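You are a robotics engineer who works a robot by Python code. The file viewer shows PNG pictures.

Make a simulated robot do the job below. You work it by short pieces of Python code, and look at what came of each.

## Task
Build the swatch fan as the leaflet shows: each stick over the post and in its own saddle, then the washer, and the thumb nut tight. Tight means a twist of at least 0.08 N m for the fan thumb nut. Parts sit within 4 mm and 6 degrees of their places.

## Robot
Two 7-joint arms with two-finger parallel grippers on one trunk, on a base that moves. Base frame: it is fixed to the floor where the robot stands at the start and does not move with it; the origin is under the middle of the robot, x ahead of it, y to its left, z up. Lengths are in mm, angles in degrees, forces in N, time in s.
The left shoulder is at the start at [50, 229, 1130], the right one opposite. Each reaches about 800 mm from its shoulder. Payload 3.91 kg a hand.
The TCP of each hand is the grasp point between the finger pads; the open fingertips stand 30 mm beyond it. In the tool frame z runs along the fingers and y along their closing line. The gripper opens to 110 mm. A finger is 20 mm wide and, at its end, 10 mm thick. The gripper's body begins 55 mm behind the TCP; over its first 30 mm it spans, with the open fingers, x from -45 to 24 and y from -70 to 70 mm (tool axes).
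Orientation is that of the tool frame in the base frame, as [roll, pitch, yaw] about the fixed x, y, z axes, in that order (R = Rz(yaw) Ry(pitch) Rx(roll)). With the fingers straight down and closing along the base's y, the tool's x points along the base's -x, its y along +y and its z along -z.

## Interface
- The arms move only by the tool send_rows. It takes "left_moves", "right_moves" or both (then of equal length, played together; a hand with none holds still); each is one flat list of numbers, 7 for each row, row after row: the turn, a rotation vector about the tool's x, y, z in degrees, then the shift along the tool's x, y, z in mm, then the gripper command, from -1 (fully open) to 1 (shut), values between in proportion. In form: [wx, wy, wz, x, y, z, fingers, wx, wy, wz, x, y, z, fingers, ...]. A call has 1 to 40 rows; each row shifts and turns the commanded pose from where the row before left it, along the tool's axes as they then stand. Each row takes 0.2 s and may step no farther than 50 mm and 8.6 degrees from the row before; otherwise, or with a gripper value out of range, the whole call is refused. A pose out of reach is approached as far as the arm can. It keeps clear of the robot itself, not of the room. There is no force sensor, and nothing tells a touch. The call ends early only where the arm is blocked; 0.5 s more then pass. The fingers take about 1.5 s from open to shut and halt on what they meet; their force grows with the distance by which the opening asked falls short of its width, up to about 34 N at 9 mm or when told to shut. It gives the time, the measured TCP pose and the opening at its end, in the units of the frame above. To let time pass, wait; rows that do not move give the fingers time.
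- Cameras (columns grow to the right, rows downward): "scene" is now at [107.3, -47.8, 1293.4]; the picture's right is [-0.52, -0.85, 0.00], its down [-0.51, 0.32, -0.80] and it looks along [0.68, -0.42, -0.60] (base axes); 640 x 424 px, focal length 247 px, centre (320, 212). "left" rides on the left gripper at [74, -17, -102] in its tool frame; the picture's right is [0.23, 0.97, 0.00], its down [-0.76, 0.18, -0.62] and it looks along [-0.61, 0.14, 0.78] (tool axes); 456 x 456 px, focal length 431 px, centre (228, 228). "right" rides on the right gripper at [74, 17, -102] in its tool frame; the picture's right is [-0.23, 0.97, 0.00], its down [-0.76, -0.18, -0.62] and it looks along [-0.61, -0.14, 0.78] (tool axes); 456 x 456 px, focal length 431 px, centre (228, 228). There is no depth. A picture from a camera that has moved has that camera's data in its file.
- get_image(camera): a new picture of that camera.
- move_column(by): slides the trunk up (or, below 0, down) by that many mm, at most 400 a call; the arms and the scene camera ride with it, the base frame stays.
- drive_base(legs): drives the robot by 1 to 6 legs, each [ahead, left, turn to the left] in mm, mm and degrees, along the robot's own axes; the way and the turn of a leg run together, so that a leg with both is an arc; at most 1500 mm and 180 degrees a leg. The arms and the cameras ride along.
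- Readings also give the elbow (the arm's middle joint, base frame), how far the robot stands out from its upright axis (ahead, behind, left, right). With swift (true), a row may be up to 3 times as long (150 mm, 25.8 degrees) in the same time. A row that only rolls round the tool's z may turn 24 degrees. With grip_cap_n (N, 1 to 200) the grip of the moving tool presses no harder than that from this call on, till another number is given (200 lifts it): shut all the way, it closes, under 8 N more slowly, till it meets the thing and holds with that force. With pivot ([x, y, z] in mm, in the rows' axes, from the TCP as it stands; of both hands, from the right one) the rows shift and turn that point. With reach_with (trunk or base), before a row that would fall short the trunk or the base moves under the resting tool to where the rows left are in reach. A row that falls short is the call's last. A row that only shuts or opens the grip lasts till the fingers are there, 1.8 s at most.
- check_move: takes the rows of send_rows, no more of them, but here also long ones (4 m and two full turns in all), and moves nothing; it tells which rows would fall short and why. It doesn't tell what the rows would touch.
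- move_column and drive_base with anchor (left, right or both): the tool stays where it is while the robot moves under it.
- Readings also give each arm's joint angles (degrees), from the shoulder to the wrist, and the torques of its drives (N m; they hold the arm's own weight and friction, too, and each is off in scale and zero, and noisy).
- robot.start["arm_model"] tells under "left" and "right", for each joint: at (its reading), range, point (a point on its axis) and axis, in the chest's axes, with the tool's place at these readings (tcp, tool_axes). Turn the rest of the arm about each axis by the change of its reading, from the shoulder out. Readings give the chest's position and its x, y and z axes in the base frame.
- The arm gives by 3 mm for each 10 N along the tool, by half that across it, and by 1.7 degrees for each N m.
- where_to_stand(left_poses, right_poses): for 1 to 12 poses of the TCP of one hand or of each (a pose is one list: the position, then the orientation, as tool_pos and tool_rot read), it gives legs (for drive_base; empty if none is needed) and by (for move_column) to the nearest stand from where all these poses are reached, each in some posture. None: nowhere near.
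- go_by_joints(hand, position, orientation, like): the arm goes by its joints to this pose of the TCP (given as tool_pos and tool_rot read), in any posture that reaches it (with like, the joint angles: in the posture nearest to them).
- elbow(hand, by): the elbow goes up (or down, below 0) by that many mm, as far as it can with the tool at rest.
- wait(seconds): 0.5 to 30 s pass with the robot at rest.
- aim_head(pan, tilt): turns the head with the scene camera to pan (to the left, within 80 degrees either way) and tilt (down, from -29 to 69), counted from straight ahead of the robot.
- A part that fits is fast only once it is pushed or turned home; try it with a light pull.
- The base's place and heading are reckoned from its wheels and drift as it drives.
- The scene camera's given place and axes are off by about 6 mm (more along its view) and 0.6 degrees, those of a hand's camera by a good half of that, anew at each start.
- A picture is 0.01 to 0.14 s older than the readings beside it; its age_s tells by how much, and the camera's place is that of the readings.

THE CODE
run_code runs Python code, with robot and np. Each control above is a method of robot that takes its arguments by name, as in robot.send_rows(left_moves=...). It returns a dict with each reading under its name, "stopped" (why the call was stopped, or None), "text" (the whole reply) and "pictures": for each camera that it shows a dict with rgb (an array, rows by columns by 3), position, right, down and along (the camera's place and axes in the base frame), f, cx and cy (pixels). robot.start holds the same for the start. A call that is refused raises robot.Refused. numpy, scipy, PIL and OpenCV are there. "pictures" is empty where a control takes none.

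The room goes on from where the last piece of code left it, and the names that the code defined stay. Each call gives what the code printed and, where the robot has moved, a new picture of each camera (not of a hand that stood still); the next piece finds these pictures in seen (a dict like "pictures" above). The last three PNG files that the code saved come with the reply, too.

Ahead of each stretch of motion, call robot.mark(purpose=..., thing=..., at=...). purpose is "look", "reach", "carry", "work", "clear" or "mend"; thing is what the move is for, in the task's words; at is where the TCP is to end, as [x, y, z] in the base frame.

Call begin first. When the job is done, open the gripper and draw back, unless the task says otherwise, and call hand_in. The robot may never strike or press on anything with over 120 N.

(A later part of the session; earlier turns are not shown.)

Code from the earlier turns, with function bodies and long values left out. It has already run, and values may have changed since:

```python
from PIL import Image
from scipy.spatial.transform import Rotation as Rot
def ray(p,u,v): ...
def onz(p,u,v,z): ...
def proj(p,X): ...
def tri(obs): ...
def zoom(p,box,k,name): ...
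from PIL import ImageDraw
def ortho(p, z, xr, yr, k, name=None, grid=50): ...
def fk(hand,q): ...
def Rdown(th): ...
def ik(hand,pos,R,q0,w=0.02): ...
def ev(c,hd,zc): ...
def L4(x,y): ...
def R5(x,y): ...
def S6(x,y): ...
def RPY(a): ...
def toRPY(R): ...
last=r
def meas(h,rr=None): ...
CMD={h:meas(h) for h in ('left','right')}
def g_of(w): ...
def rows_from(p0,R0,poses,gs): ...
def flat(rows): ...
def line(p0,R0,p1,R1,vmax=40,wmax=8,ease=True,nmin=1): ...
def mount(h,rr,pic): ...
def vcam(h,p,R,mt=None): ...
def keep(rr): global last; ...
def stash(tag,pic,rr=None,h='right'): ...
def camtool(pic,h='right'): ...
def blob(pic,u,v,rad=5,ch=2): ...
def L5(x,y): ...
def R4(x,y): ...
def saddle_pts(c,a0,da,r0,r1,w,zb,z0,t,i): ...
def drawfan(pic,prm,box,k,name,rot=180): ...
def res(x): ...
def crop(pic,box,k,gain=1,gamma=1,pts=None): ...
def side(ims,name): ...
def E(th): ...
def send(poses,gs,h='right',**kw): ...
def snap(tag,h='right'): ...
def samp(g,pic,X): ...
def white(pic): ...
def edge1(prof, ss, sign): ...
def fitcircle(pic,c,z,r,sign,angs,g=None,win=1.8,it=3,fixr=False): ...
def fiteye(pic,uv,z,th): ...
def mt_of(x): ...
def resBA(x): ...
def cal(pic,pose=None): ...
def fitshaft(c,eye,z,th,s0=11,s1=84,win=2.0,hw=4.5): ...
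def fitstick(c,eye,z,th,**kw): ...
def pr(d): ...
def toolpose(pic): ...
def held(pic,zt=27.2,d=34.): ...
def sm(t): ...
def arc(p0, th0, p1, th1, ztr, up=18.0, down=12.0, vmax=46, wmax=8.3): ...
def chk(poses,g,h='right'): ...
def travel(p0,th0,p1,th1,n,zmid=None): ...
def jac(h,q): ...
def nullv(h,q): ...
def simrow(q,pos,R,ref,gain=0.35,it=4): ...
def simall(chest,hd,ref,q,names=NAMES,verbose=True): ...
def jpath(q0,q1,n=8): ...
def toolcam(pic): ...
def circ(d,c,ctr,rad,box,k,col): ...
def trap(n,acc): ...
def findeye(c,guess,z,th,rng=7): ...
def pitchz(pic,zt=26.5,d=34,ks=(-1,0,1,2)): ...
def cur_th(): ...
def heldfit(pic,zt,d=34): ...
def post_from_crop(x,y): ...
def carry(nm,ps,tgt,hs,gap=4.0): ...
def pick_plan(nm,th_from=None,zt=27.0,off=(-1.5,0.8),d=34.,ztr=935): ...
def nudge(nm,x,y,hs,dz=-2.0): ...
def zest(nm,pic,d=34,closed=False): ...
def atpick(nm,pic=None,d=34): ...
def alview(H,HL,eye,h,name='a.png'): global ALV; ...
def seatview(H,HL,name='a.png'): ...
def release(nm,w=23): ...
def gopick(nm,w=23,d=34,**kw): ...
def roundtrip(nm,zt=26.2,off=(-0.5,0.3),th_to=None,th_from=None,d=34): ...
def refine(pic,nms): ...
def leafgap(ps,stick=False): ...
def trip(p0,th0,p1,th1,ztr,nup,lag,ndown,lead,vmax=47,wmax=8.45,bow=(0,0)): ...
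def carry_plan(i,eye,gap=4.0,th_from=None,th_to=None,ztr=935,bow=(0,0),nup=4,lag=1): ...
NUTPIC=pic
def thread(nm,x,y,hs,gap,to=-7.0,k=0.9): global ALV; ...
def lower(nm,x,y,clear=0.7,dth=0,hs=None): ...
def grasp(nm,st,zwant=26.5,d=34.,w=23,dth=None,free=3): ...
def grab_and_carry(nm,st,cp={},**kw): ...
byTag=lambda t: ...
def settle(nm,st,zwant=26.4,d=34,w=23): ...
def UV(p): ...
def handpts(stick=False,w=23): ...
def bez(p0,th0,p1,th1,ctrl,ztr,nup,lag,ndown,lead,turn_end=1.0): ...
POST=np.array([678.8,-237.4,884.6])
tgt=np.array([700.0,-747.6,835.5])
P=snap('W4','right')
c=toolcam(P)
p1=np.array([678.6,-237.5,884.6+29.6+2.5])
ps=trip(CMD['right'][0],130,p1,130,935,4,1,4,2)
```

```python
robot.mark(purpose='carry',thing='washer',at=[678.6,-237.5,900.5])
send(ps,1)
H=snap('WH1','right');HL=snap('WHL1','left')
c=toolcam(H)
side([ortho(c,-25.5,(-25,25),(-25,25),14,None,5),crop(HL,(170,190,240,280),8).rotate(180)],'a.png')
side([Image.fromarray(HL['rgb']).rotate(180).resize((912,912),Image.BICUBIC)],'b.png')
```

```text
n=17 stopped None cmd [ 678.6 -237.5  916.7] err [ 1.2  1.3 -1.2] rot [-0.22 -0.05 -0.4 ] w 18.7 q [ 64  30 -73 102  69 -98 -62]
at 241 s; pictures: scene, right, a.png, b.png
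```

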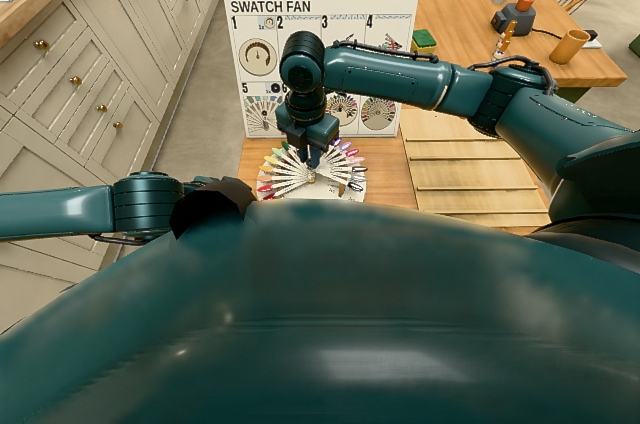

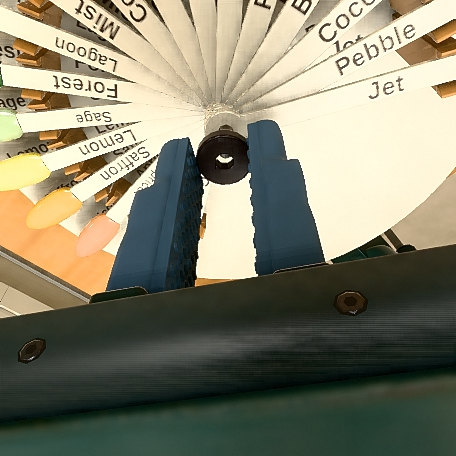

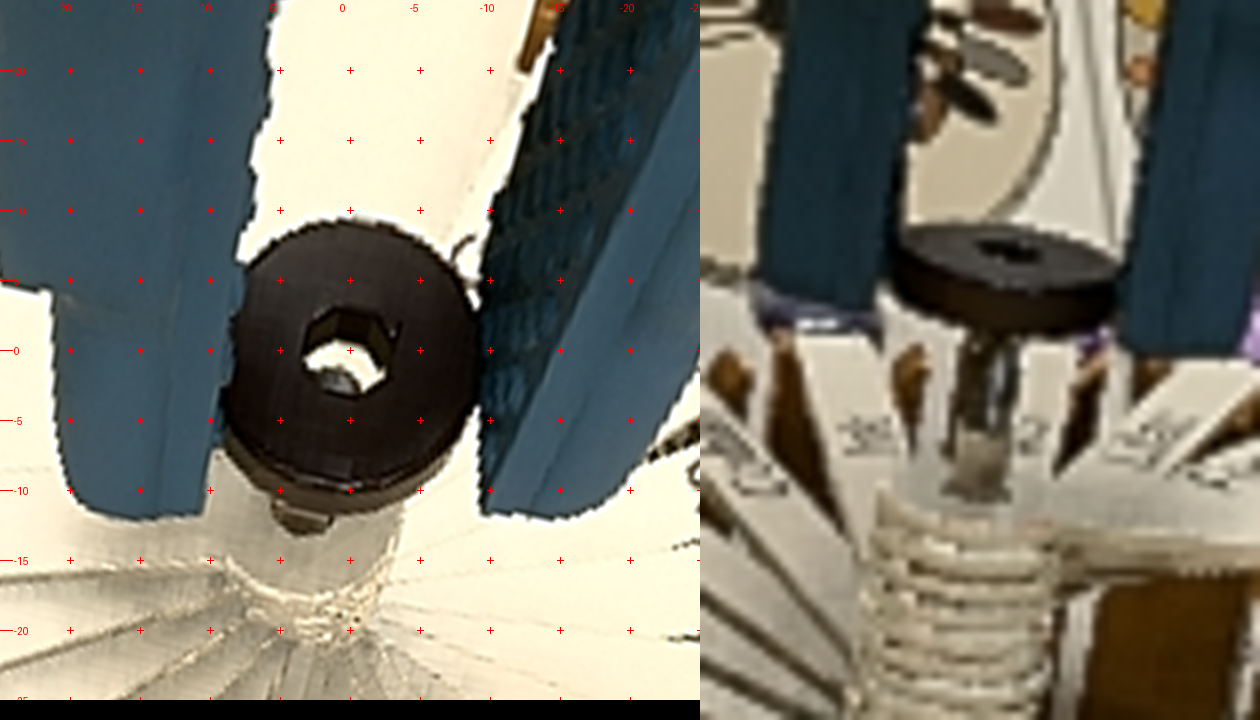

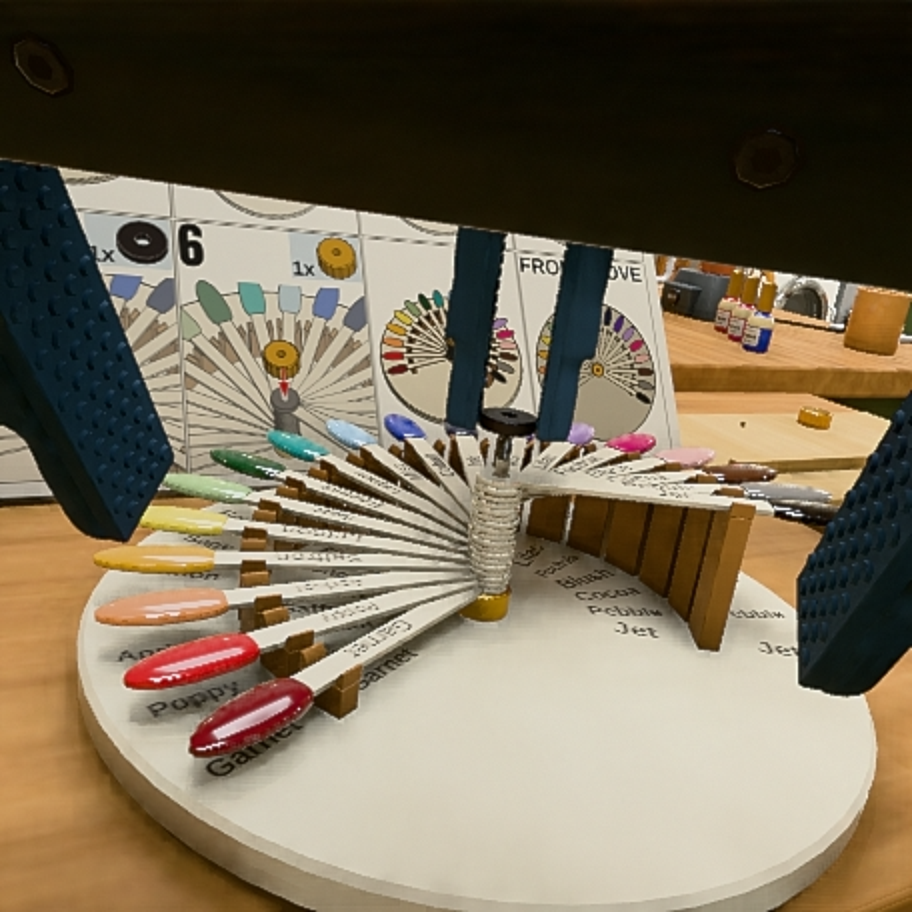

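```python
c=toolcam(H);print(c['position'])
im=ortho(c,-25.5,(-16,8),(-10,14),30,None,2)
d=ImageDraw.Draw(im)
def o2p(X): 
    X=np.array(X,float);q=c['position']+(X-c['position'])*((-25.5-c['position'][2])/(X[2]-c['position'][2]));return ((14-q[1])*30,(8-q[0])*30)
for z,r in [(884.6-916.7-1.1,2.5),(884.6-916.7,1.4),(870.4-916.7,2.9),(870.4-916.7,7)]:
    for a in range(0,360,10):
        x,y=o2p(np.r_[0,0,z]+r*E(a)); d.ellipse([x-1.5,y-1.5,x+1.5,y+1.5],fill=(255,0,0))
side([im,crop(HL,(180,215,230,270),14,1.3,0.7).rotate(180)],'a.png')
print(HL['position'],HL['right'],HL['down'],HL['along'])
print(proj(HL,[[678.6,-237.5,z] for z in (860,870,880,890)]))
```

```text
[-72.7   19.44 104.87]
[493.8 -19.  970.3] [ 0.69  0.71 -0.13] [ 0.31 -0.13  0.94] [ 0.66 -0.69 -0.31]
[[207.03 202.16]
 [205.02 215.29]
 [202.97 228.71]
 [200.88 242.4 ]]
at 241 s; pictures: a.png
```

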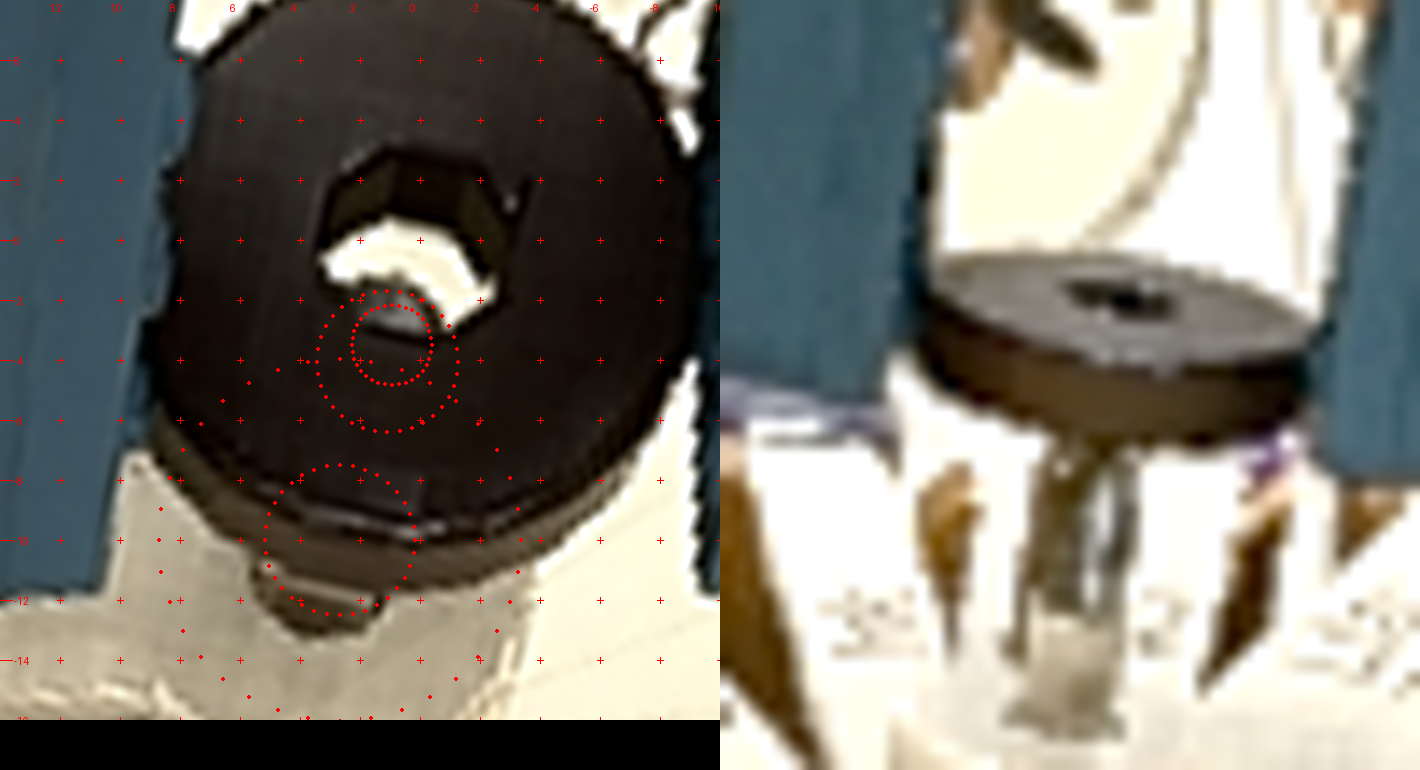

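```python
p1=np.array([678.6,-237.5,910.0])
send(line(*CMD['right'],p1,Rdown(130),vmax=4,nmin=3),1); print(last['right_joint torques'])
H=snap('WH2','right');HL=snap('WHL2','left')
c=toolcam(H)
side([ortho(c,-25.5,(-16,12),(-14,14),25,None,2),crop(HL,(175,205,230,265),12,1.1,0.8).rotate(180)],'a.png')
```

```text
n=3 stopped None cmd [ 678.6 -237.5  910. ] err [ 0.5 -0.3  0. ] rot [-0.22 -0.05 -0.4 ] w 18.7 q [ 64  30 -73 102  68 -97 -62]
[12.27, 0.42, 5.75, 1.85, -0.02, 0.23, -0.05]
at 242 s; pictures: scene, right, a.png
```

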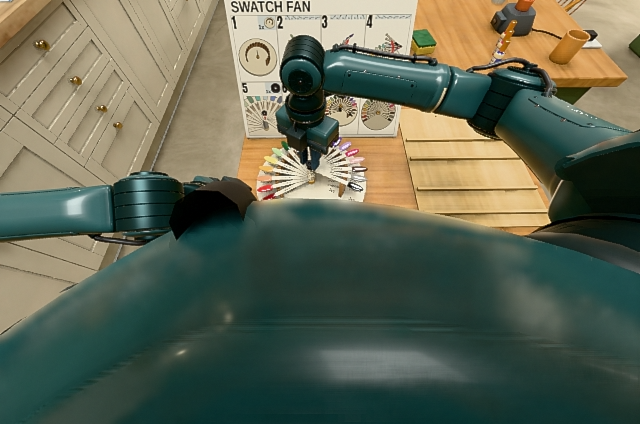

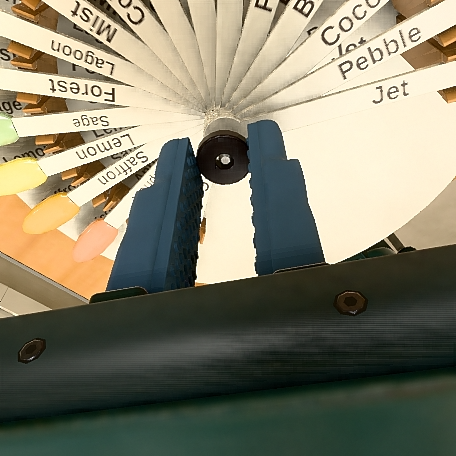

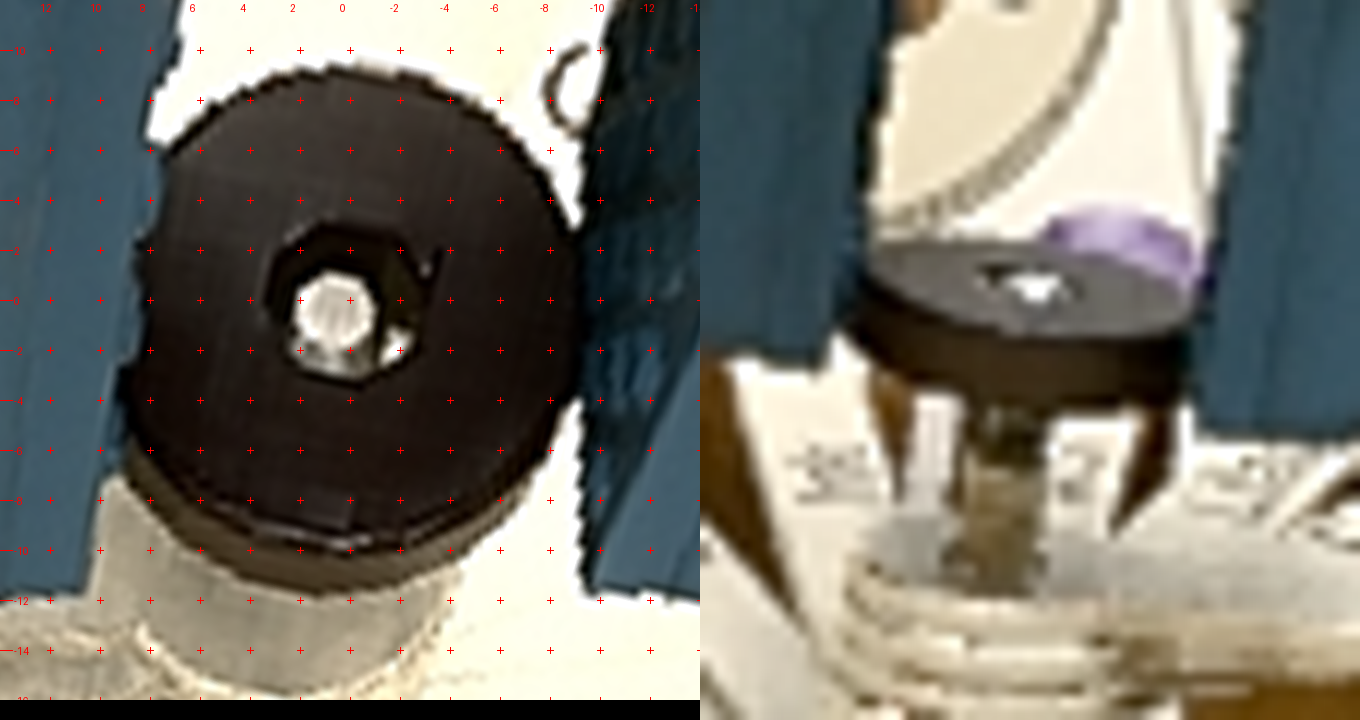

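```python
p1=np.array([678.5,-237.7,902.0])
send(line(*CMD['right'],p1,Rdown(130),vmax=4,nmin=3),1); print(last['right_joint torques'])
H=snap('WH3','right');HL=snap('WHL3','left')
c=toolcam(H)
side([ortho(c,-25.5,(-16,12),(-14,14),25,None,2),crop(HL,(170,195,230,255),12,1.1,0.8).rotate(180)],'a.png')
```

```text
n=3 stopped None cmd [ 678.5 -237.7  902. ] err [ 1.7 -0.6  1.2] rot [-0.22 -0.05 -0.4 ] w 18.7 q [ 63  30 -74 102  68 -96 -63]
[11.02, -0.28, 4.56, 1.26, -0.14, 0.32, -0.1]
at 243 s; pictures: scene, right, a.png
```

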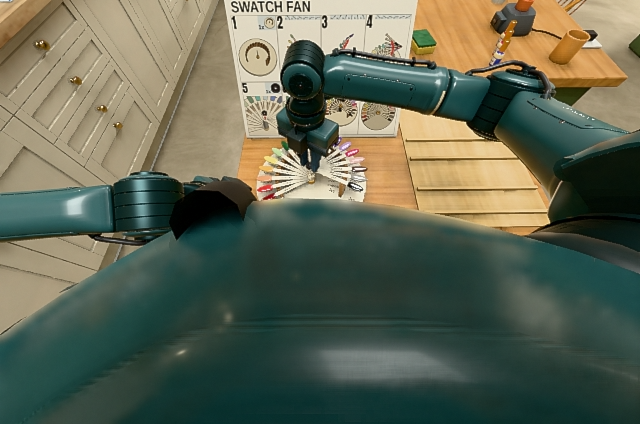

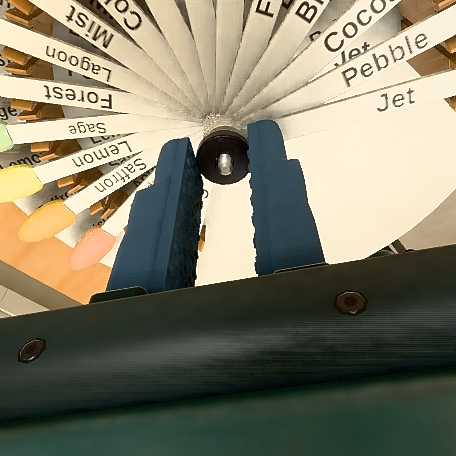

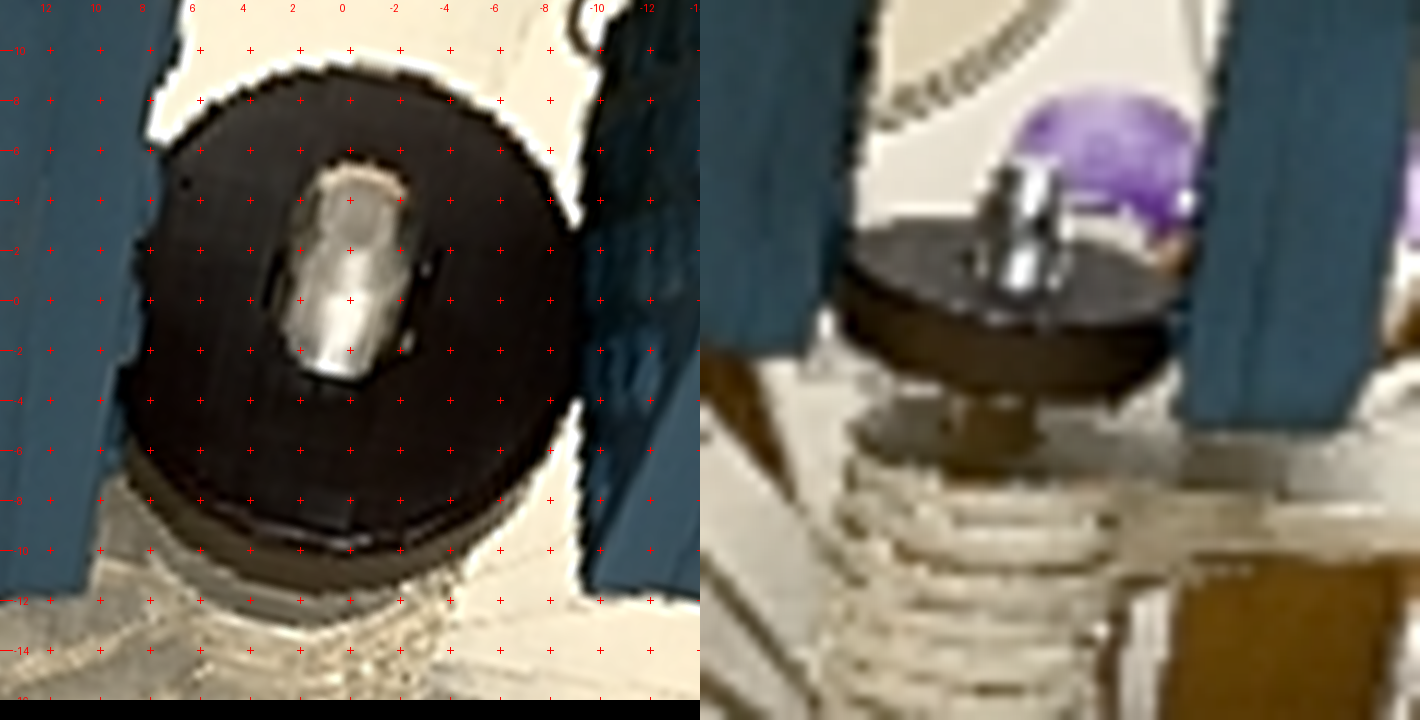

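```python
p1=np.array([678.3,-237.7,898.2])
send(line(*CMD['right'],p1,Rdown(130),vmax=4,nmin=2),1); print(last['right_joint torques'])
H=snap('WH4','right');HL=snap('WHL4','left')
c=toolcam(H)
side([ortho(c,-25.5,(-16,12),(-14,14),25,None,2),crop(HL,(170,195,230,255),12,1.1,0.8).rotate(180)],'a.png')
```

```text
n=2 stopped None cmd [ 678.3 -237.7  898.2] err [ 0.5 -1.2  0.3] rot [-0.14  0.01 -0.4 ] w 18.7 q [ 63  30 -74 102  67 -96 -63]
[12.26, 0.59, 5.15, 1.42, -0.08, -0.22, -0.03]
at 244 s; pictures: scene, right, a.png
```

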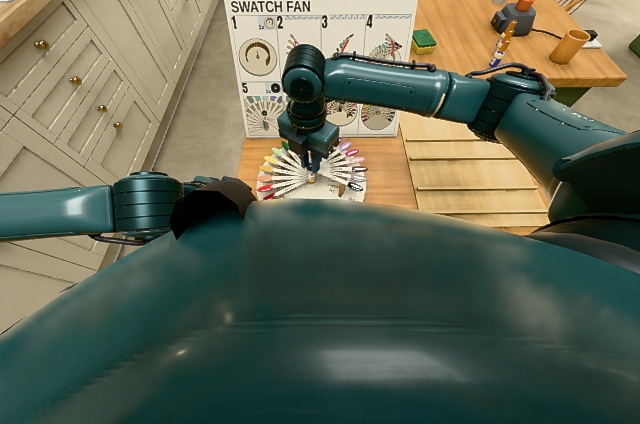

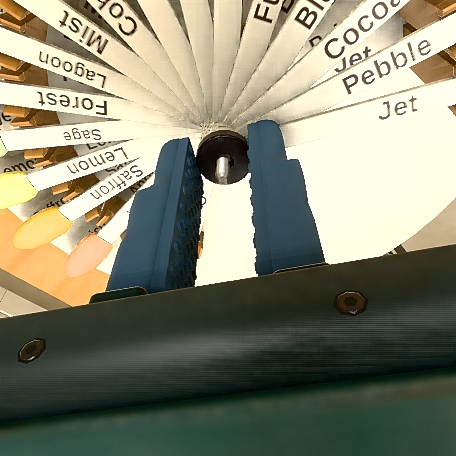

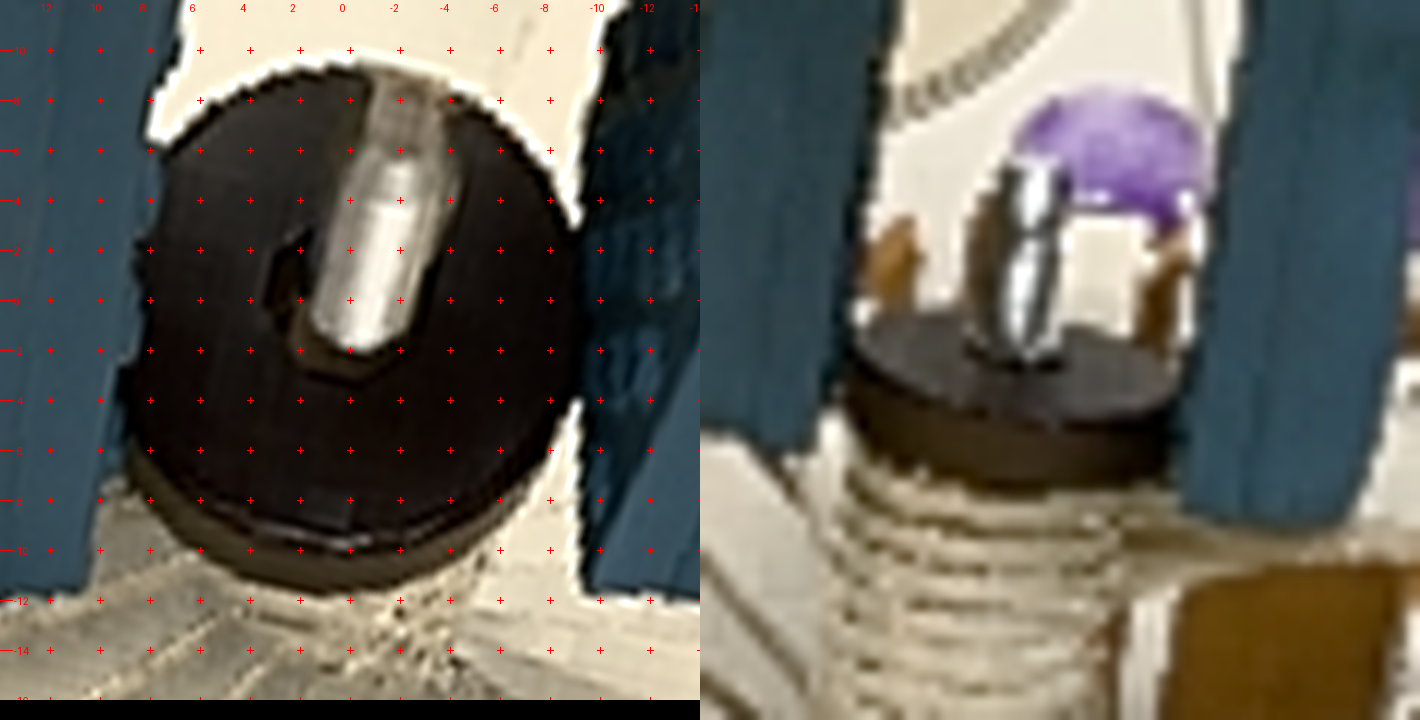

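```python
W2=byTag('W2')
cW=cal(W2,(np.array([699.7,-748.2,852.]),Rdown(130)))
ims=[ortho(cW,z,(745,800),(-755,-700),11,None,5) for z in (806,820)]
side(ims,'a.png')
try:
    K4=byTag('K4'); print(K4.keys())
    side([Image.fromarray(K4['rgb']).resize((684,684)),Image.fromarray(NUTPIC['rgb']).resize((684,684))],'b.png')
except Exception as e: print(e)
```

```text
list index out of range
at 244 s; pictures: a.png
```

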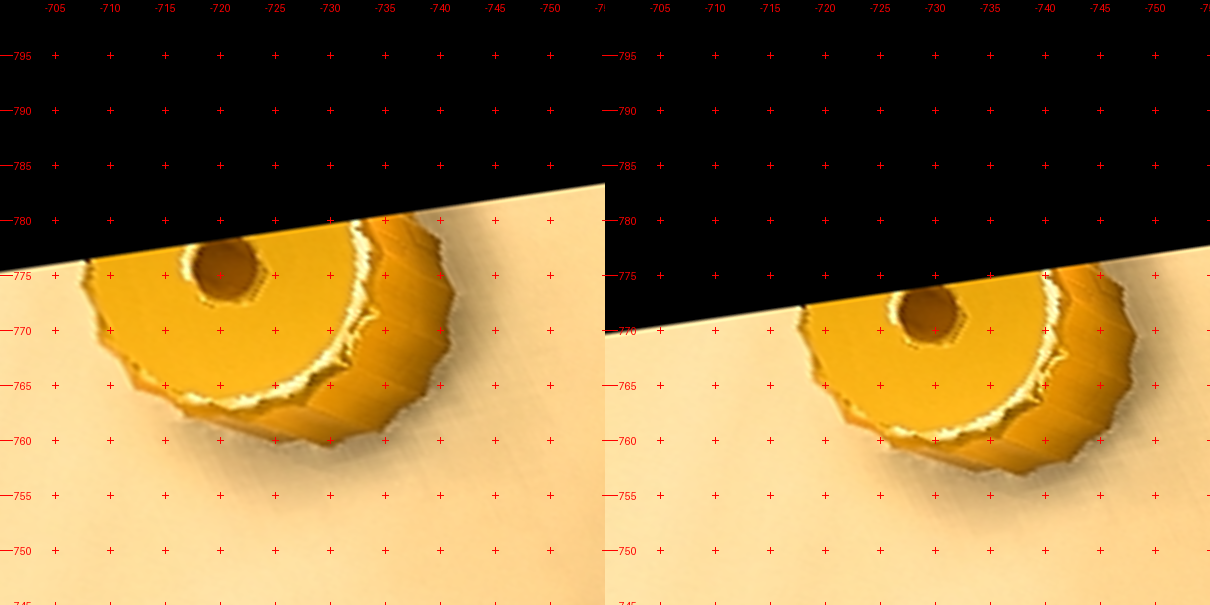

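```python
pn=np.array([771.5,-729.3,857.])
ps=trip(CMD['right'][0],130,pn,130,932,3,2,4,1)
for p,R in ps: print(np.round(p,1))
print(leafgap(ps)); print(chk(ps+[(pn-[0,0,19],Rdown(130))],g_of(38)))
ps2=trip(CMD['right'][0],130,pn,130,932,3,2,4,1,bow=(-25,0)); print(leafgap(ps2))
```

```text
[ 678.3 -237.7  910.8]
[ 678.3 -237.7  925. ]
[ 680.4 -248.7  932. ]
[ 685.9 -277.9  932. ]
[ 694.6 -323.6  932. ]
[ 703.2 -369.3  932. ]
[ 711.9 -415.   932. ]
[ 720.6 -460.7  932. ]
[ 729.2 -506.3  932. ]
[ 737.9 -552.   932. ]
[ 746.6 -597.7  932. ]
[ 755.2 -643.4  932. ]
[ 763.9 -689.1  920.3]
[ 769.4 -718.3  894.5]
[ 771.5 -729.3  868.7]
[ 771.5 -729.3  857. ]
[154 160 158 146 127 107  88  68  49  33  43  64  88 111 121 121]
right hand would fall short: row 16, 17 (row 16: the arm is stretched; short by 6.0 mm and 0.0 degrees; the last pose is in reach with the trunk moved by -50.0 mm; with reach_with the robot looks for a place from which the rows are in reach)
[154 160 160 152 140 127 113  97  80  63  49  60  76  93 113 121 121]
at 244 s; pictures: scene
```

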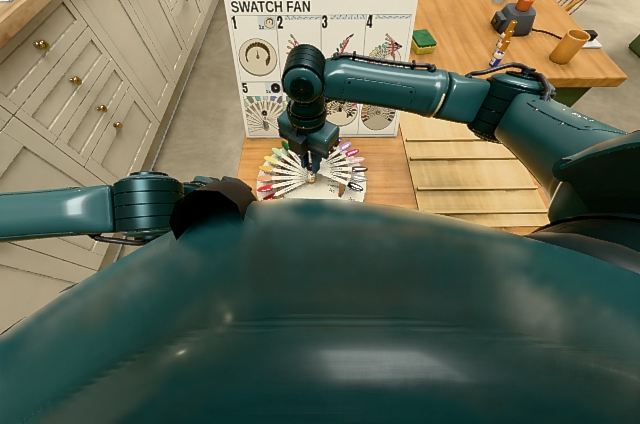

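```python
print(robot.start['chest position'])
am=robot.start['arm_model']['right']; print(am)
u=np.array([476,-362,0.]);u/=np.linalg.norm(u)
for z in (838,900,940):
    for dr in (-20,-10,0,10):
        p=np.array([771.5,-729.3,z])+dr*u
        print(z,dr,chk([(np.array([700,-650,935.]),Rdown(130)),(p,Rdown(130))],0)[:130])
print(robot.where_to_stand(right_poses=[[771.5,-729.3,838,180,0,-50],[678.6,-237.5,905,180,0,-50]])['text'])
```

```text
[1.1, -0.2, 1130.6]
{'at': [-0.02, 103.48, 33.53, 125.45, -58.29, 107.59, -135.43], 'range': [[-66.0, 170.0], [-23.0, 147.0], [-147.0, 147.0], [2.0, 144.0], [-164.0, 164.0], [-115.0, 115.0], [-172.0, 172.0]], 'point': [[50.0, -164.6, 0.0], [50.0, -229.0, 0.0], [50.0, -319.4, 21.7], [66.7, -527.9, 83.0], [141.6, -478.0, 122.0], [280.1, -341.6, 183.6], [280.1, -341.6, 128.6]], 'axis': [[0.0, -1.0, 0.0], [-1.0, 0.0, 0.0004], [0.0001, -0.9725, 0.233], [-0.552, 0.1943, 0.8109], [0.6792, 0.6689, 0.3021], [-0.7017, 0.7125, -0.0001], [0.0001, -0.0001, -1.0]], 'slides': [False, False, False, False, False, False, False], 'tcp': [280.1, -341.6, -6.4], 'tool_axes': [[-1.0, 0.0001, -0.0001], [0.0001, 1.0, -0.0001], [0.0001, -0.0001, -1.0]]}
838 -20 every row is in reach
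838 -10 every row is in reach
838 0 right hand would fall short: row 2 (row 2: the arm is stretched; short by 10.0 mm and 0.0 degrees; the last pose is in reach with 
838 10 right hand would fall short: row 2 (row 2: the arm is stretched; short by 21.0 mm and 0.0 degrees; the last pose is in reach with 
900 -20 every row is in reach
900 -10 every row is in reach
900 0 every row is in reach
900 10 right hand would fall short: row 2 (row 2: the arm is stretched; short by 5.0 mm and 0.0 degrees; the last pose is in reach with t
940 -20 every row is in reach
940 -10 every row is in reach
940 0 every row is in reach
940 10 every row is in reach
legs: [[75.0, -150.0, 0.0]]
by: -100.0
at 244 s; pictures: scene
```

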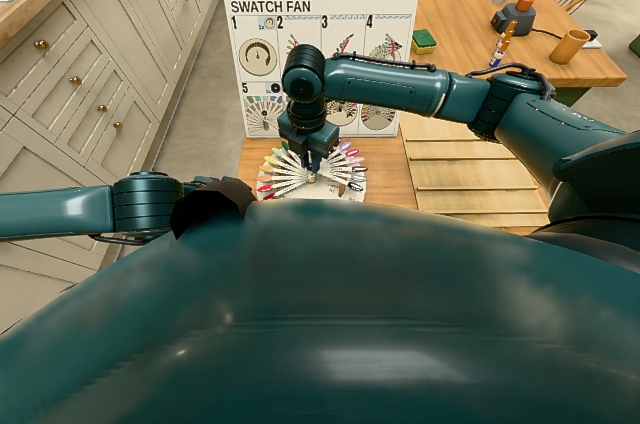

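```python
def Rl(th,lam): return Rdown(th)@Rot.from_euler('y',lam,degrees=True).as_matrix()
def thof(R): return np.degrees(np.arctan2(-R[1,0],-R[0,0]))
LAM=5.0
NUT=np.array([771.5,-729.3,813.])
Rg=Rl(143,LAM); pg=NUT-25.5*Rg[:,2]; ph=pg+[0,0,20]
print(pg)
base=trip(CMD['right'][0],130,ph,143,932,3,2,4,1,bow=(-25,0))
N=len(base)
ps=[(p,Rl(thof(R),LAM*sm(np.clip((i-3)/(N-6),0,1)))) for i,(p,R) in enumerate(base)]
for p,R in ps: print(np.round(p,1),np.round(thof(R),1),np.round(R[:,2],3))
print(leafgap(ps)); print(chk(ps+[(pg,Rg)],g_of(38)))
```

```text
[ 769.73 -727.96  838.4 ]
[ 678.3 -237.7  910.8] 130.0 [-0. -0. -1.]
[ 678.3 -237.7  925. ] 130.0 [-0. -0. -1.]
[ 678.6 -248.6  932. ] 130.3 [-0. -0. -1.]
[ 679.4 -277.8  932. ] 131.1 [-0. -0. -1.]
[ 681.2 -323.4  932. ] 132.3 [ 0. -0. -1.]
[ 684.1 -368.9  932. ] 133.5 [ 0.01 -0.01 -1.  ]
[ 688.6 -414.5  932. ] 134.7 [ 0.01 -0.01 -1.  ]
[ 695. -460.  932.] 135.9 [ 0.02 -0.02 -1.  ]
[ 703.5 -505.6  932. ] 137.1 [ 0.03 -0.03 -1.  ]
[ 714.1 -551.2  932. ] 138.3 [ 0.04 -0.04 -1.  ]
[ 726.6 -596.7  932. ] 139.5 [ 0.05 -0.04 -1.  ]
[ 740.7 -642.3  932. ] 140.7 [ 0.06 -0.05 -1.  ]
[ 755.9 -687.9  920.5] 141.9 [ 0.07 -0.05 -1.  ]
[ 765.9 -717.   895.2] 142.7 [ 0.07 -0.05 -1.  ]
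[ 769.7 -728.   869.9] 143.0 [ 0.07 -0.05 -1.  ]
[ 769.7 -728.   858.4] 143.0 [ 0.07 -0.05 -1.  ]
[154 160 160 152 139 124 109  91  72  62  55  76  98 113 121 121]
every row is in reach
at 244 s; pictures: scene
```

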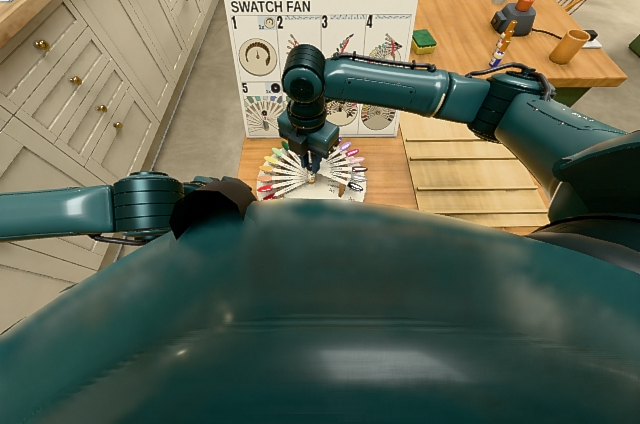

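```python
robot.mark(purpose='clear',thing='washer',at=[678.3,-237.7,925])
send([CMD['right']],g_of(27))
HL=snap('WHL5','left')
robot.mark(purpose='reach',thing='thumb nut',at=list(np.round(pg,1)))
gs=[g_of(27),g_of(27),g_of(32)]+[g_of(38)]*(len(ps)-3)
send(ps,gs)
P=snap('N1','right');HL2=snap('WHL6','left')
c=cal(P,CMD['right'])
side([crop(HL,(170,195,230,255),10,1.1,0.8).rotate(180),crop(HL2,(170,195,230,255),10,1.1,0.8).rotate(180)],'a.png')
side([ortho(c,819.5,(745,800),(-757,-702),13,None,5),crop(P,(160,80,290,210),5)],'b.png')
```

```text
n=1 stopped None cmd [ 678.3 -237.7  898.2] err [ 0.6 -1.3  0.4] rot [-0.14  0.01 -0.4 ] w 27.1 q [ 63  30 -74 101  67 -96 -63]
n=16 stopped None cmd [ 769.73 -727.96  858.4 ] err [-1.43 -2.54  0.7 ] rot [ 0.06  0.08 -0.5 ] w 38.6 q [  64   51  -63   32   75  -75 -164]
at 248 s; pictures: scene, right, a.png, b.png
```

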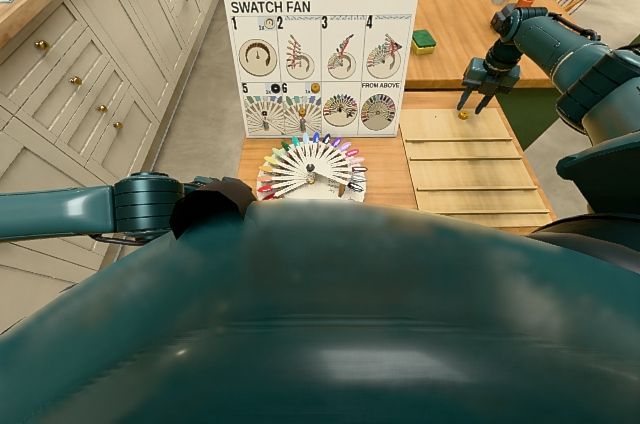

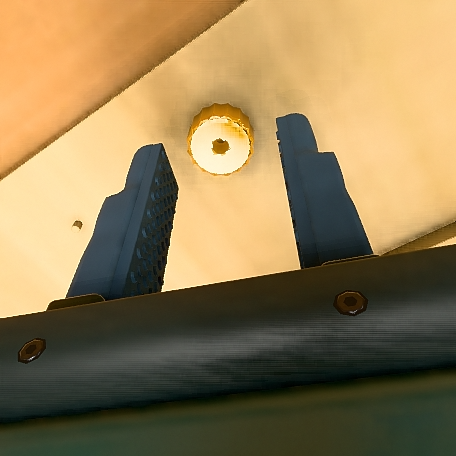

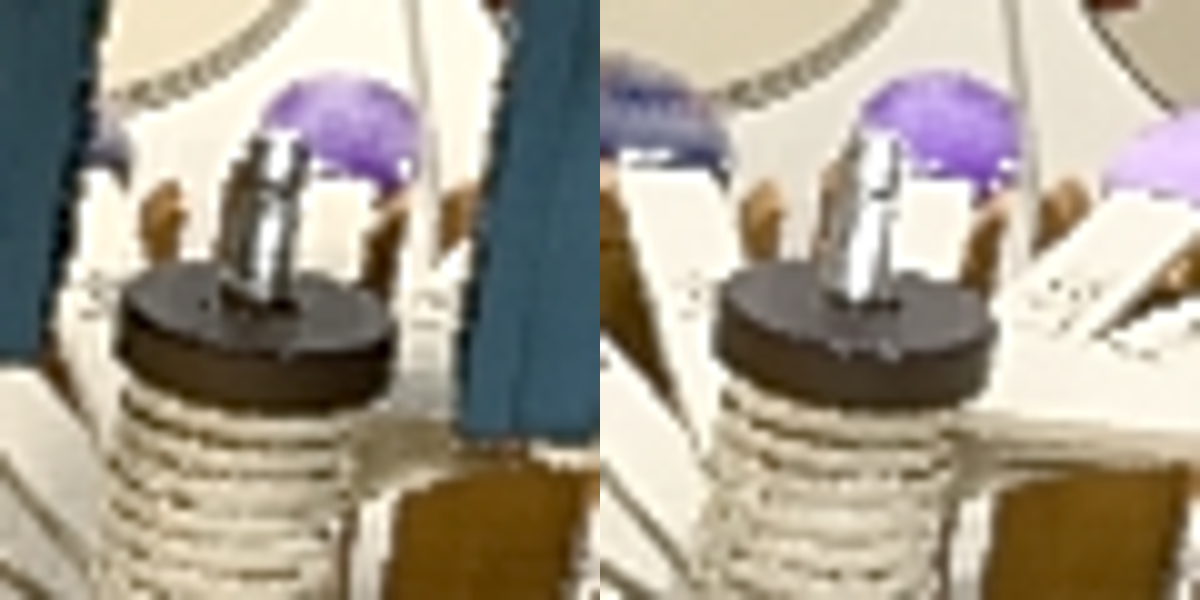

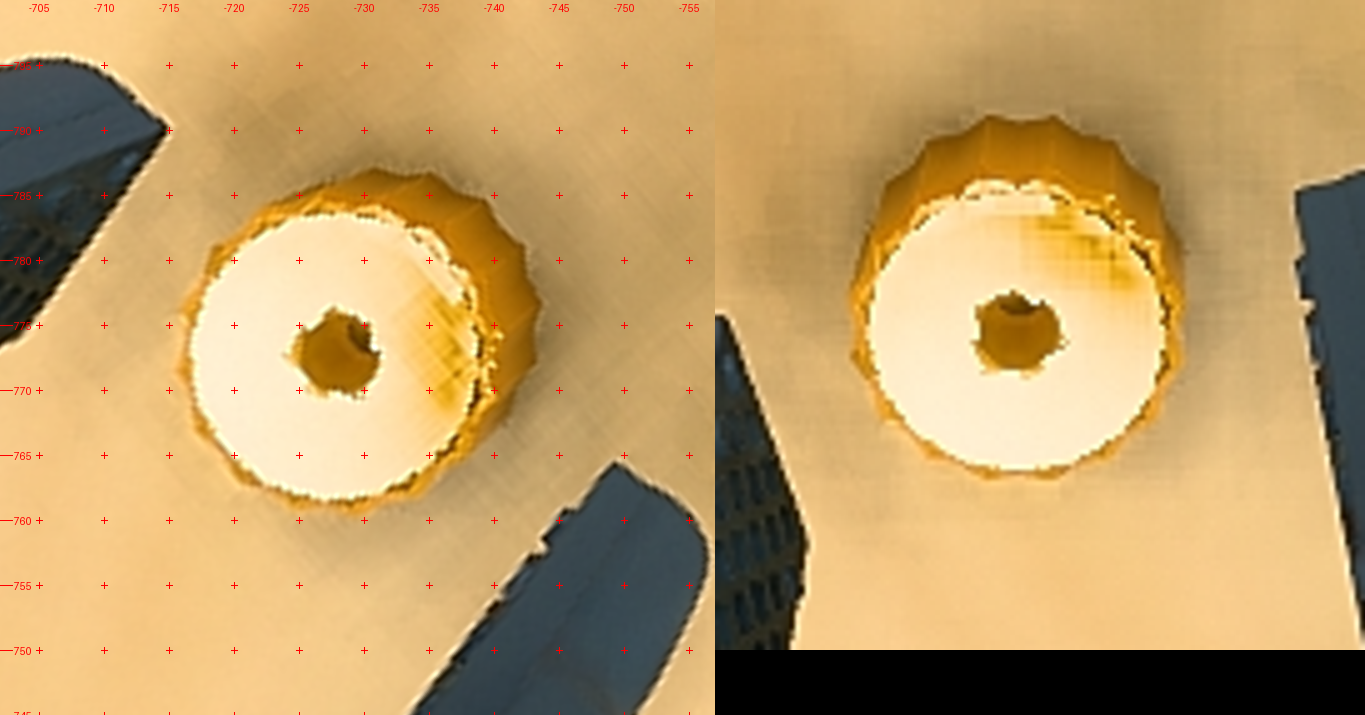

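```python
crop(P,(57,205,97,245),12).save('b.png')
NUT=np.array([771.9,-728.2,813.]); pg=NUT-25.5*Rg[:,2]
send(line(*CMD['right'],pg,Rg,vmax=8,nmin=3),g_of(38)); print(last['right_joint torques'])
P2=snap('N2','right')
c=cal(P2,CMD['right'])
side([ortho(c,818.5,(745,800),(-757,-702),13,None,5),crop(P2,(160,80,290,210),5)],'a.png')
print(onz(cal(P,(ph,Rg)),77,225,806))
```

```text
n=4 stopped None cmd [ 770.13 -726.86  838.4 ] err [-1.13 -1.24  1.1 ] rot [ 0.06  0.08 -0.4 ] w 38.6 q [  63   48  -62   27   75  -72 -166]
[12.58, 5.14, 2.76, 0.63, -0.06, 0.17, -0.07]
[ 795.05 -650.47  806.  ]
at 249 s; pictures: scene, right, b.png, a.png
```

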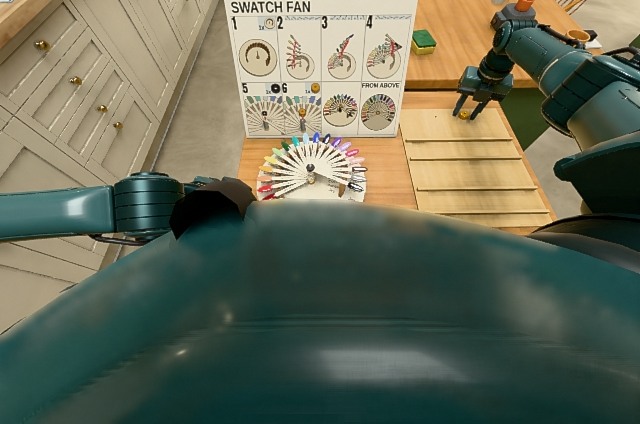

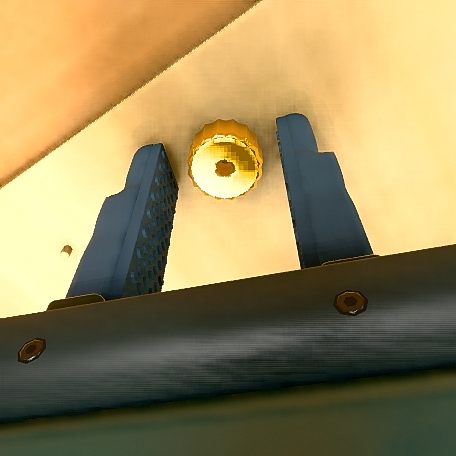

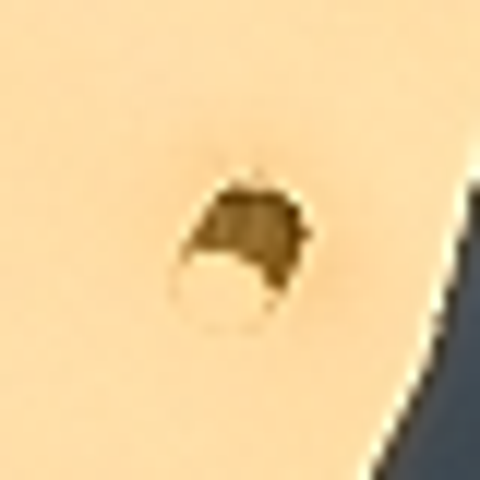

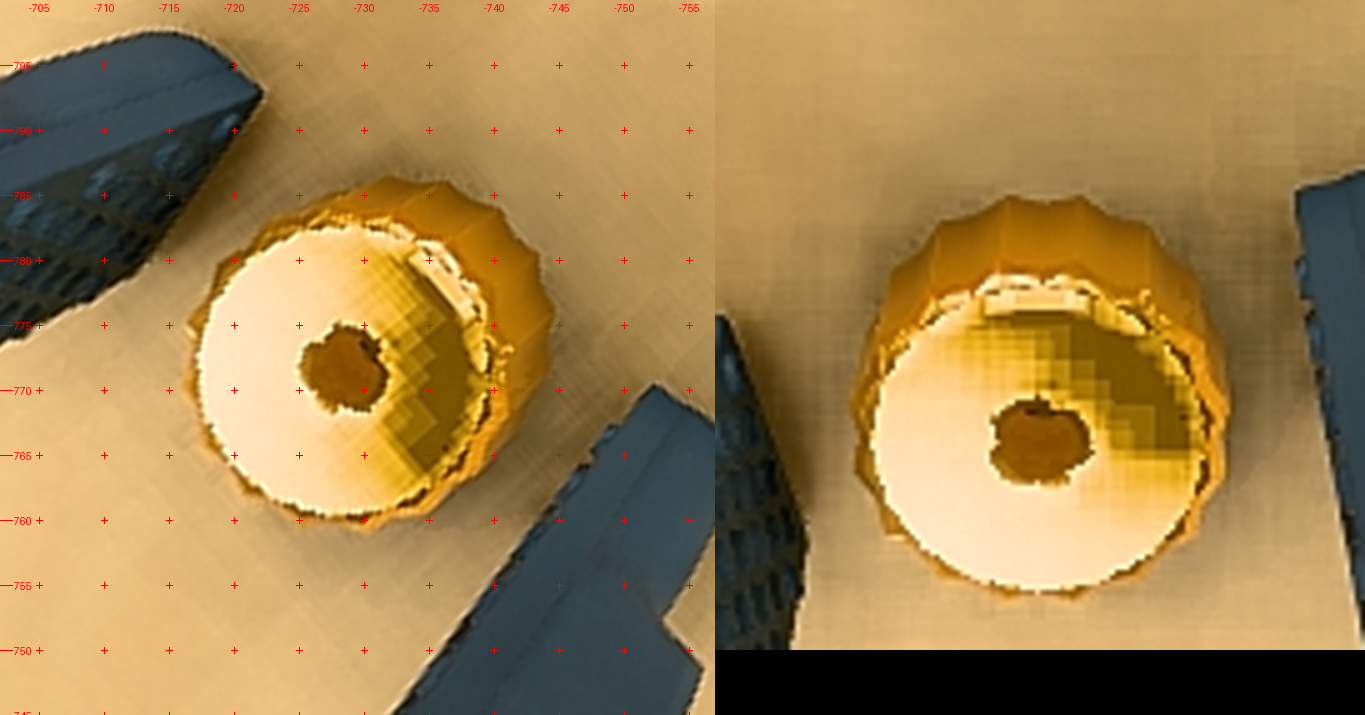

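```python
send([CMD['right']],1,grip_cap_n=14); print(last['right_joint torques'])
P3=snap('N3','right')
c=cal(P3,CMD['right'])
side([ortho(c,818.5,(745,800),(-757,-702),13,None,5),crop(P3,(160,80,290,210),5)],'a.png')
for i in range(5):
    rr=robot.get_image(camera='right'); print(rr.get('right_joint torques'))
```

```text
n=1 stopped None cmd [ 770.13 -726.86  838.4 ] err [-1.13 -1.24  1.  ] rot [ 0.06  0.08 -0.4 ] w 24.7 q [  63   48  -62   27   75  -72 -166]
[12.68, 5.52, 2.56, 1.02, -0.01, 0.1, -0.04]
None
None
None
None
None
at 250 s; pictures: scene, right, a.png
```

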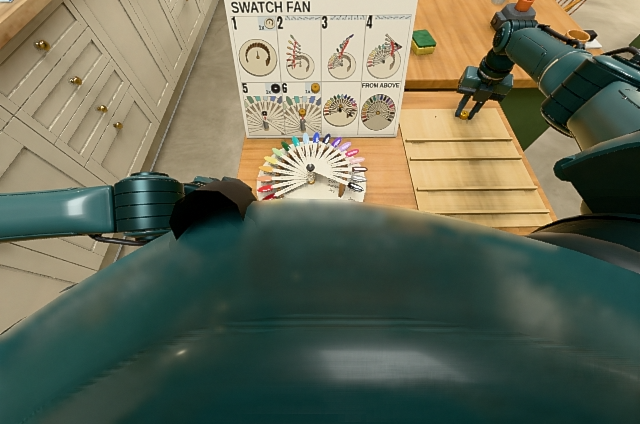

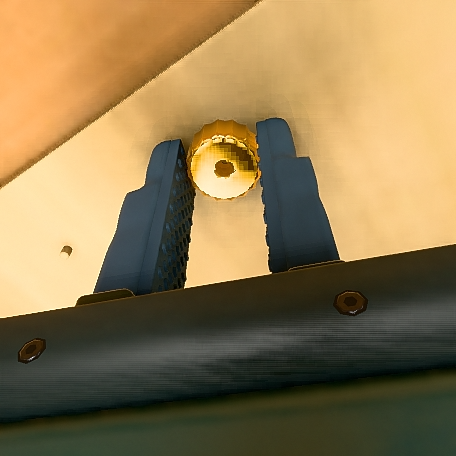

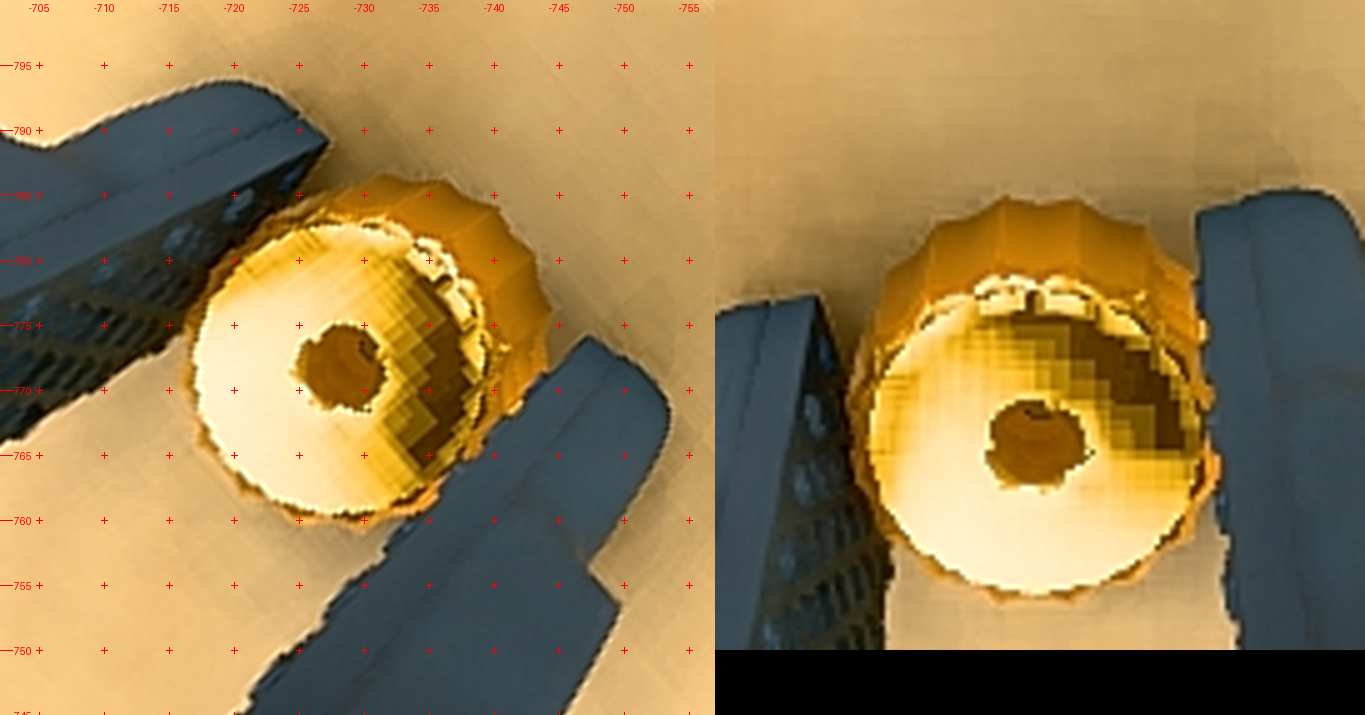

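```python
NB=Rg.T@(np.array([771.7,-728.3,805.5])-CMD['right'][0]); print('nut bottom in tool',NB)
def nutpose(B,th,lam=LAM,nb=None):
    R=Rl(th,lam); return (np.array(B,float)-R@(NB if nb is None else nb),R)
AX=np.array([678.5,-237.6])
B0=np.array([771.7,-728.3,805.5]); B1=np.r_[AX,884.4+2.8]
base=trip(B0,143,B1,226,903,4,1,4,2,bow=(-28,0))
ths=np.unwrap([np.radians(thof(R)) for p,R in base]);ths=np.degrees(ths)
ps=[nutpose(p,t) for (p,R),t in zip(base,ths)]
for (p,R),t in zip(ps,ths): print(np.round(p,1),round(t,1))
print(leafgap(ps)); print(chk(ps,1))
turn=[nutpose(np.r_[AX,878],t) for t in np.arange(226,-106,-22)]
print(leafgap(turn)); print(chk(ps+turn,1))
```

```text
nut bottom in tool [-0.75  0.2  32.96]
[ 770.1 -726.9  864.6] 143.0
[ 766.4 -716.9  895.9] 144.7
[ 756.5 -690.3  923.8] 149.2
[ 741.5 -648.8  935.9] 156.3
[ 727.4 -607.3  935.9] 163.3
[ 714.8 -565.9  935.9] 170.4
[ 703.9 -524.4  935.9] 177.4
[ 695.  -482.9  935.9] 184.5
[ 688.  -441.5  935.9] 191.6
[ 683.1 -400.   935.9] 198.6
[ 679.8 -358.5  935.9] 205.7
[ 678.  -317.   935.9] 212.7
[ 677.2 -275.5  935.9] 219.8
[ 676.9 -249.   933.4] 224.3
[ 676.9 -239.   928. ] 226.0
[ 676.9 -239.   922.6] 226.0
[ 676.9 -239.   920.1] 226.0
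[119 114 104  78  73  72  77  88 102 116 129 140 150 155 154 152 151]
every row is in reach
[147 152 157 162 155 151 145 143 131 130 140 161 142 131 130 142]
every row is in reach
at 250 s; pictures: scene
```

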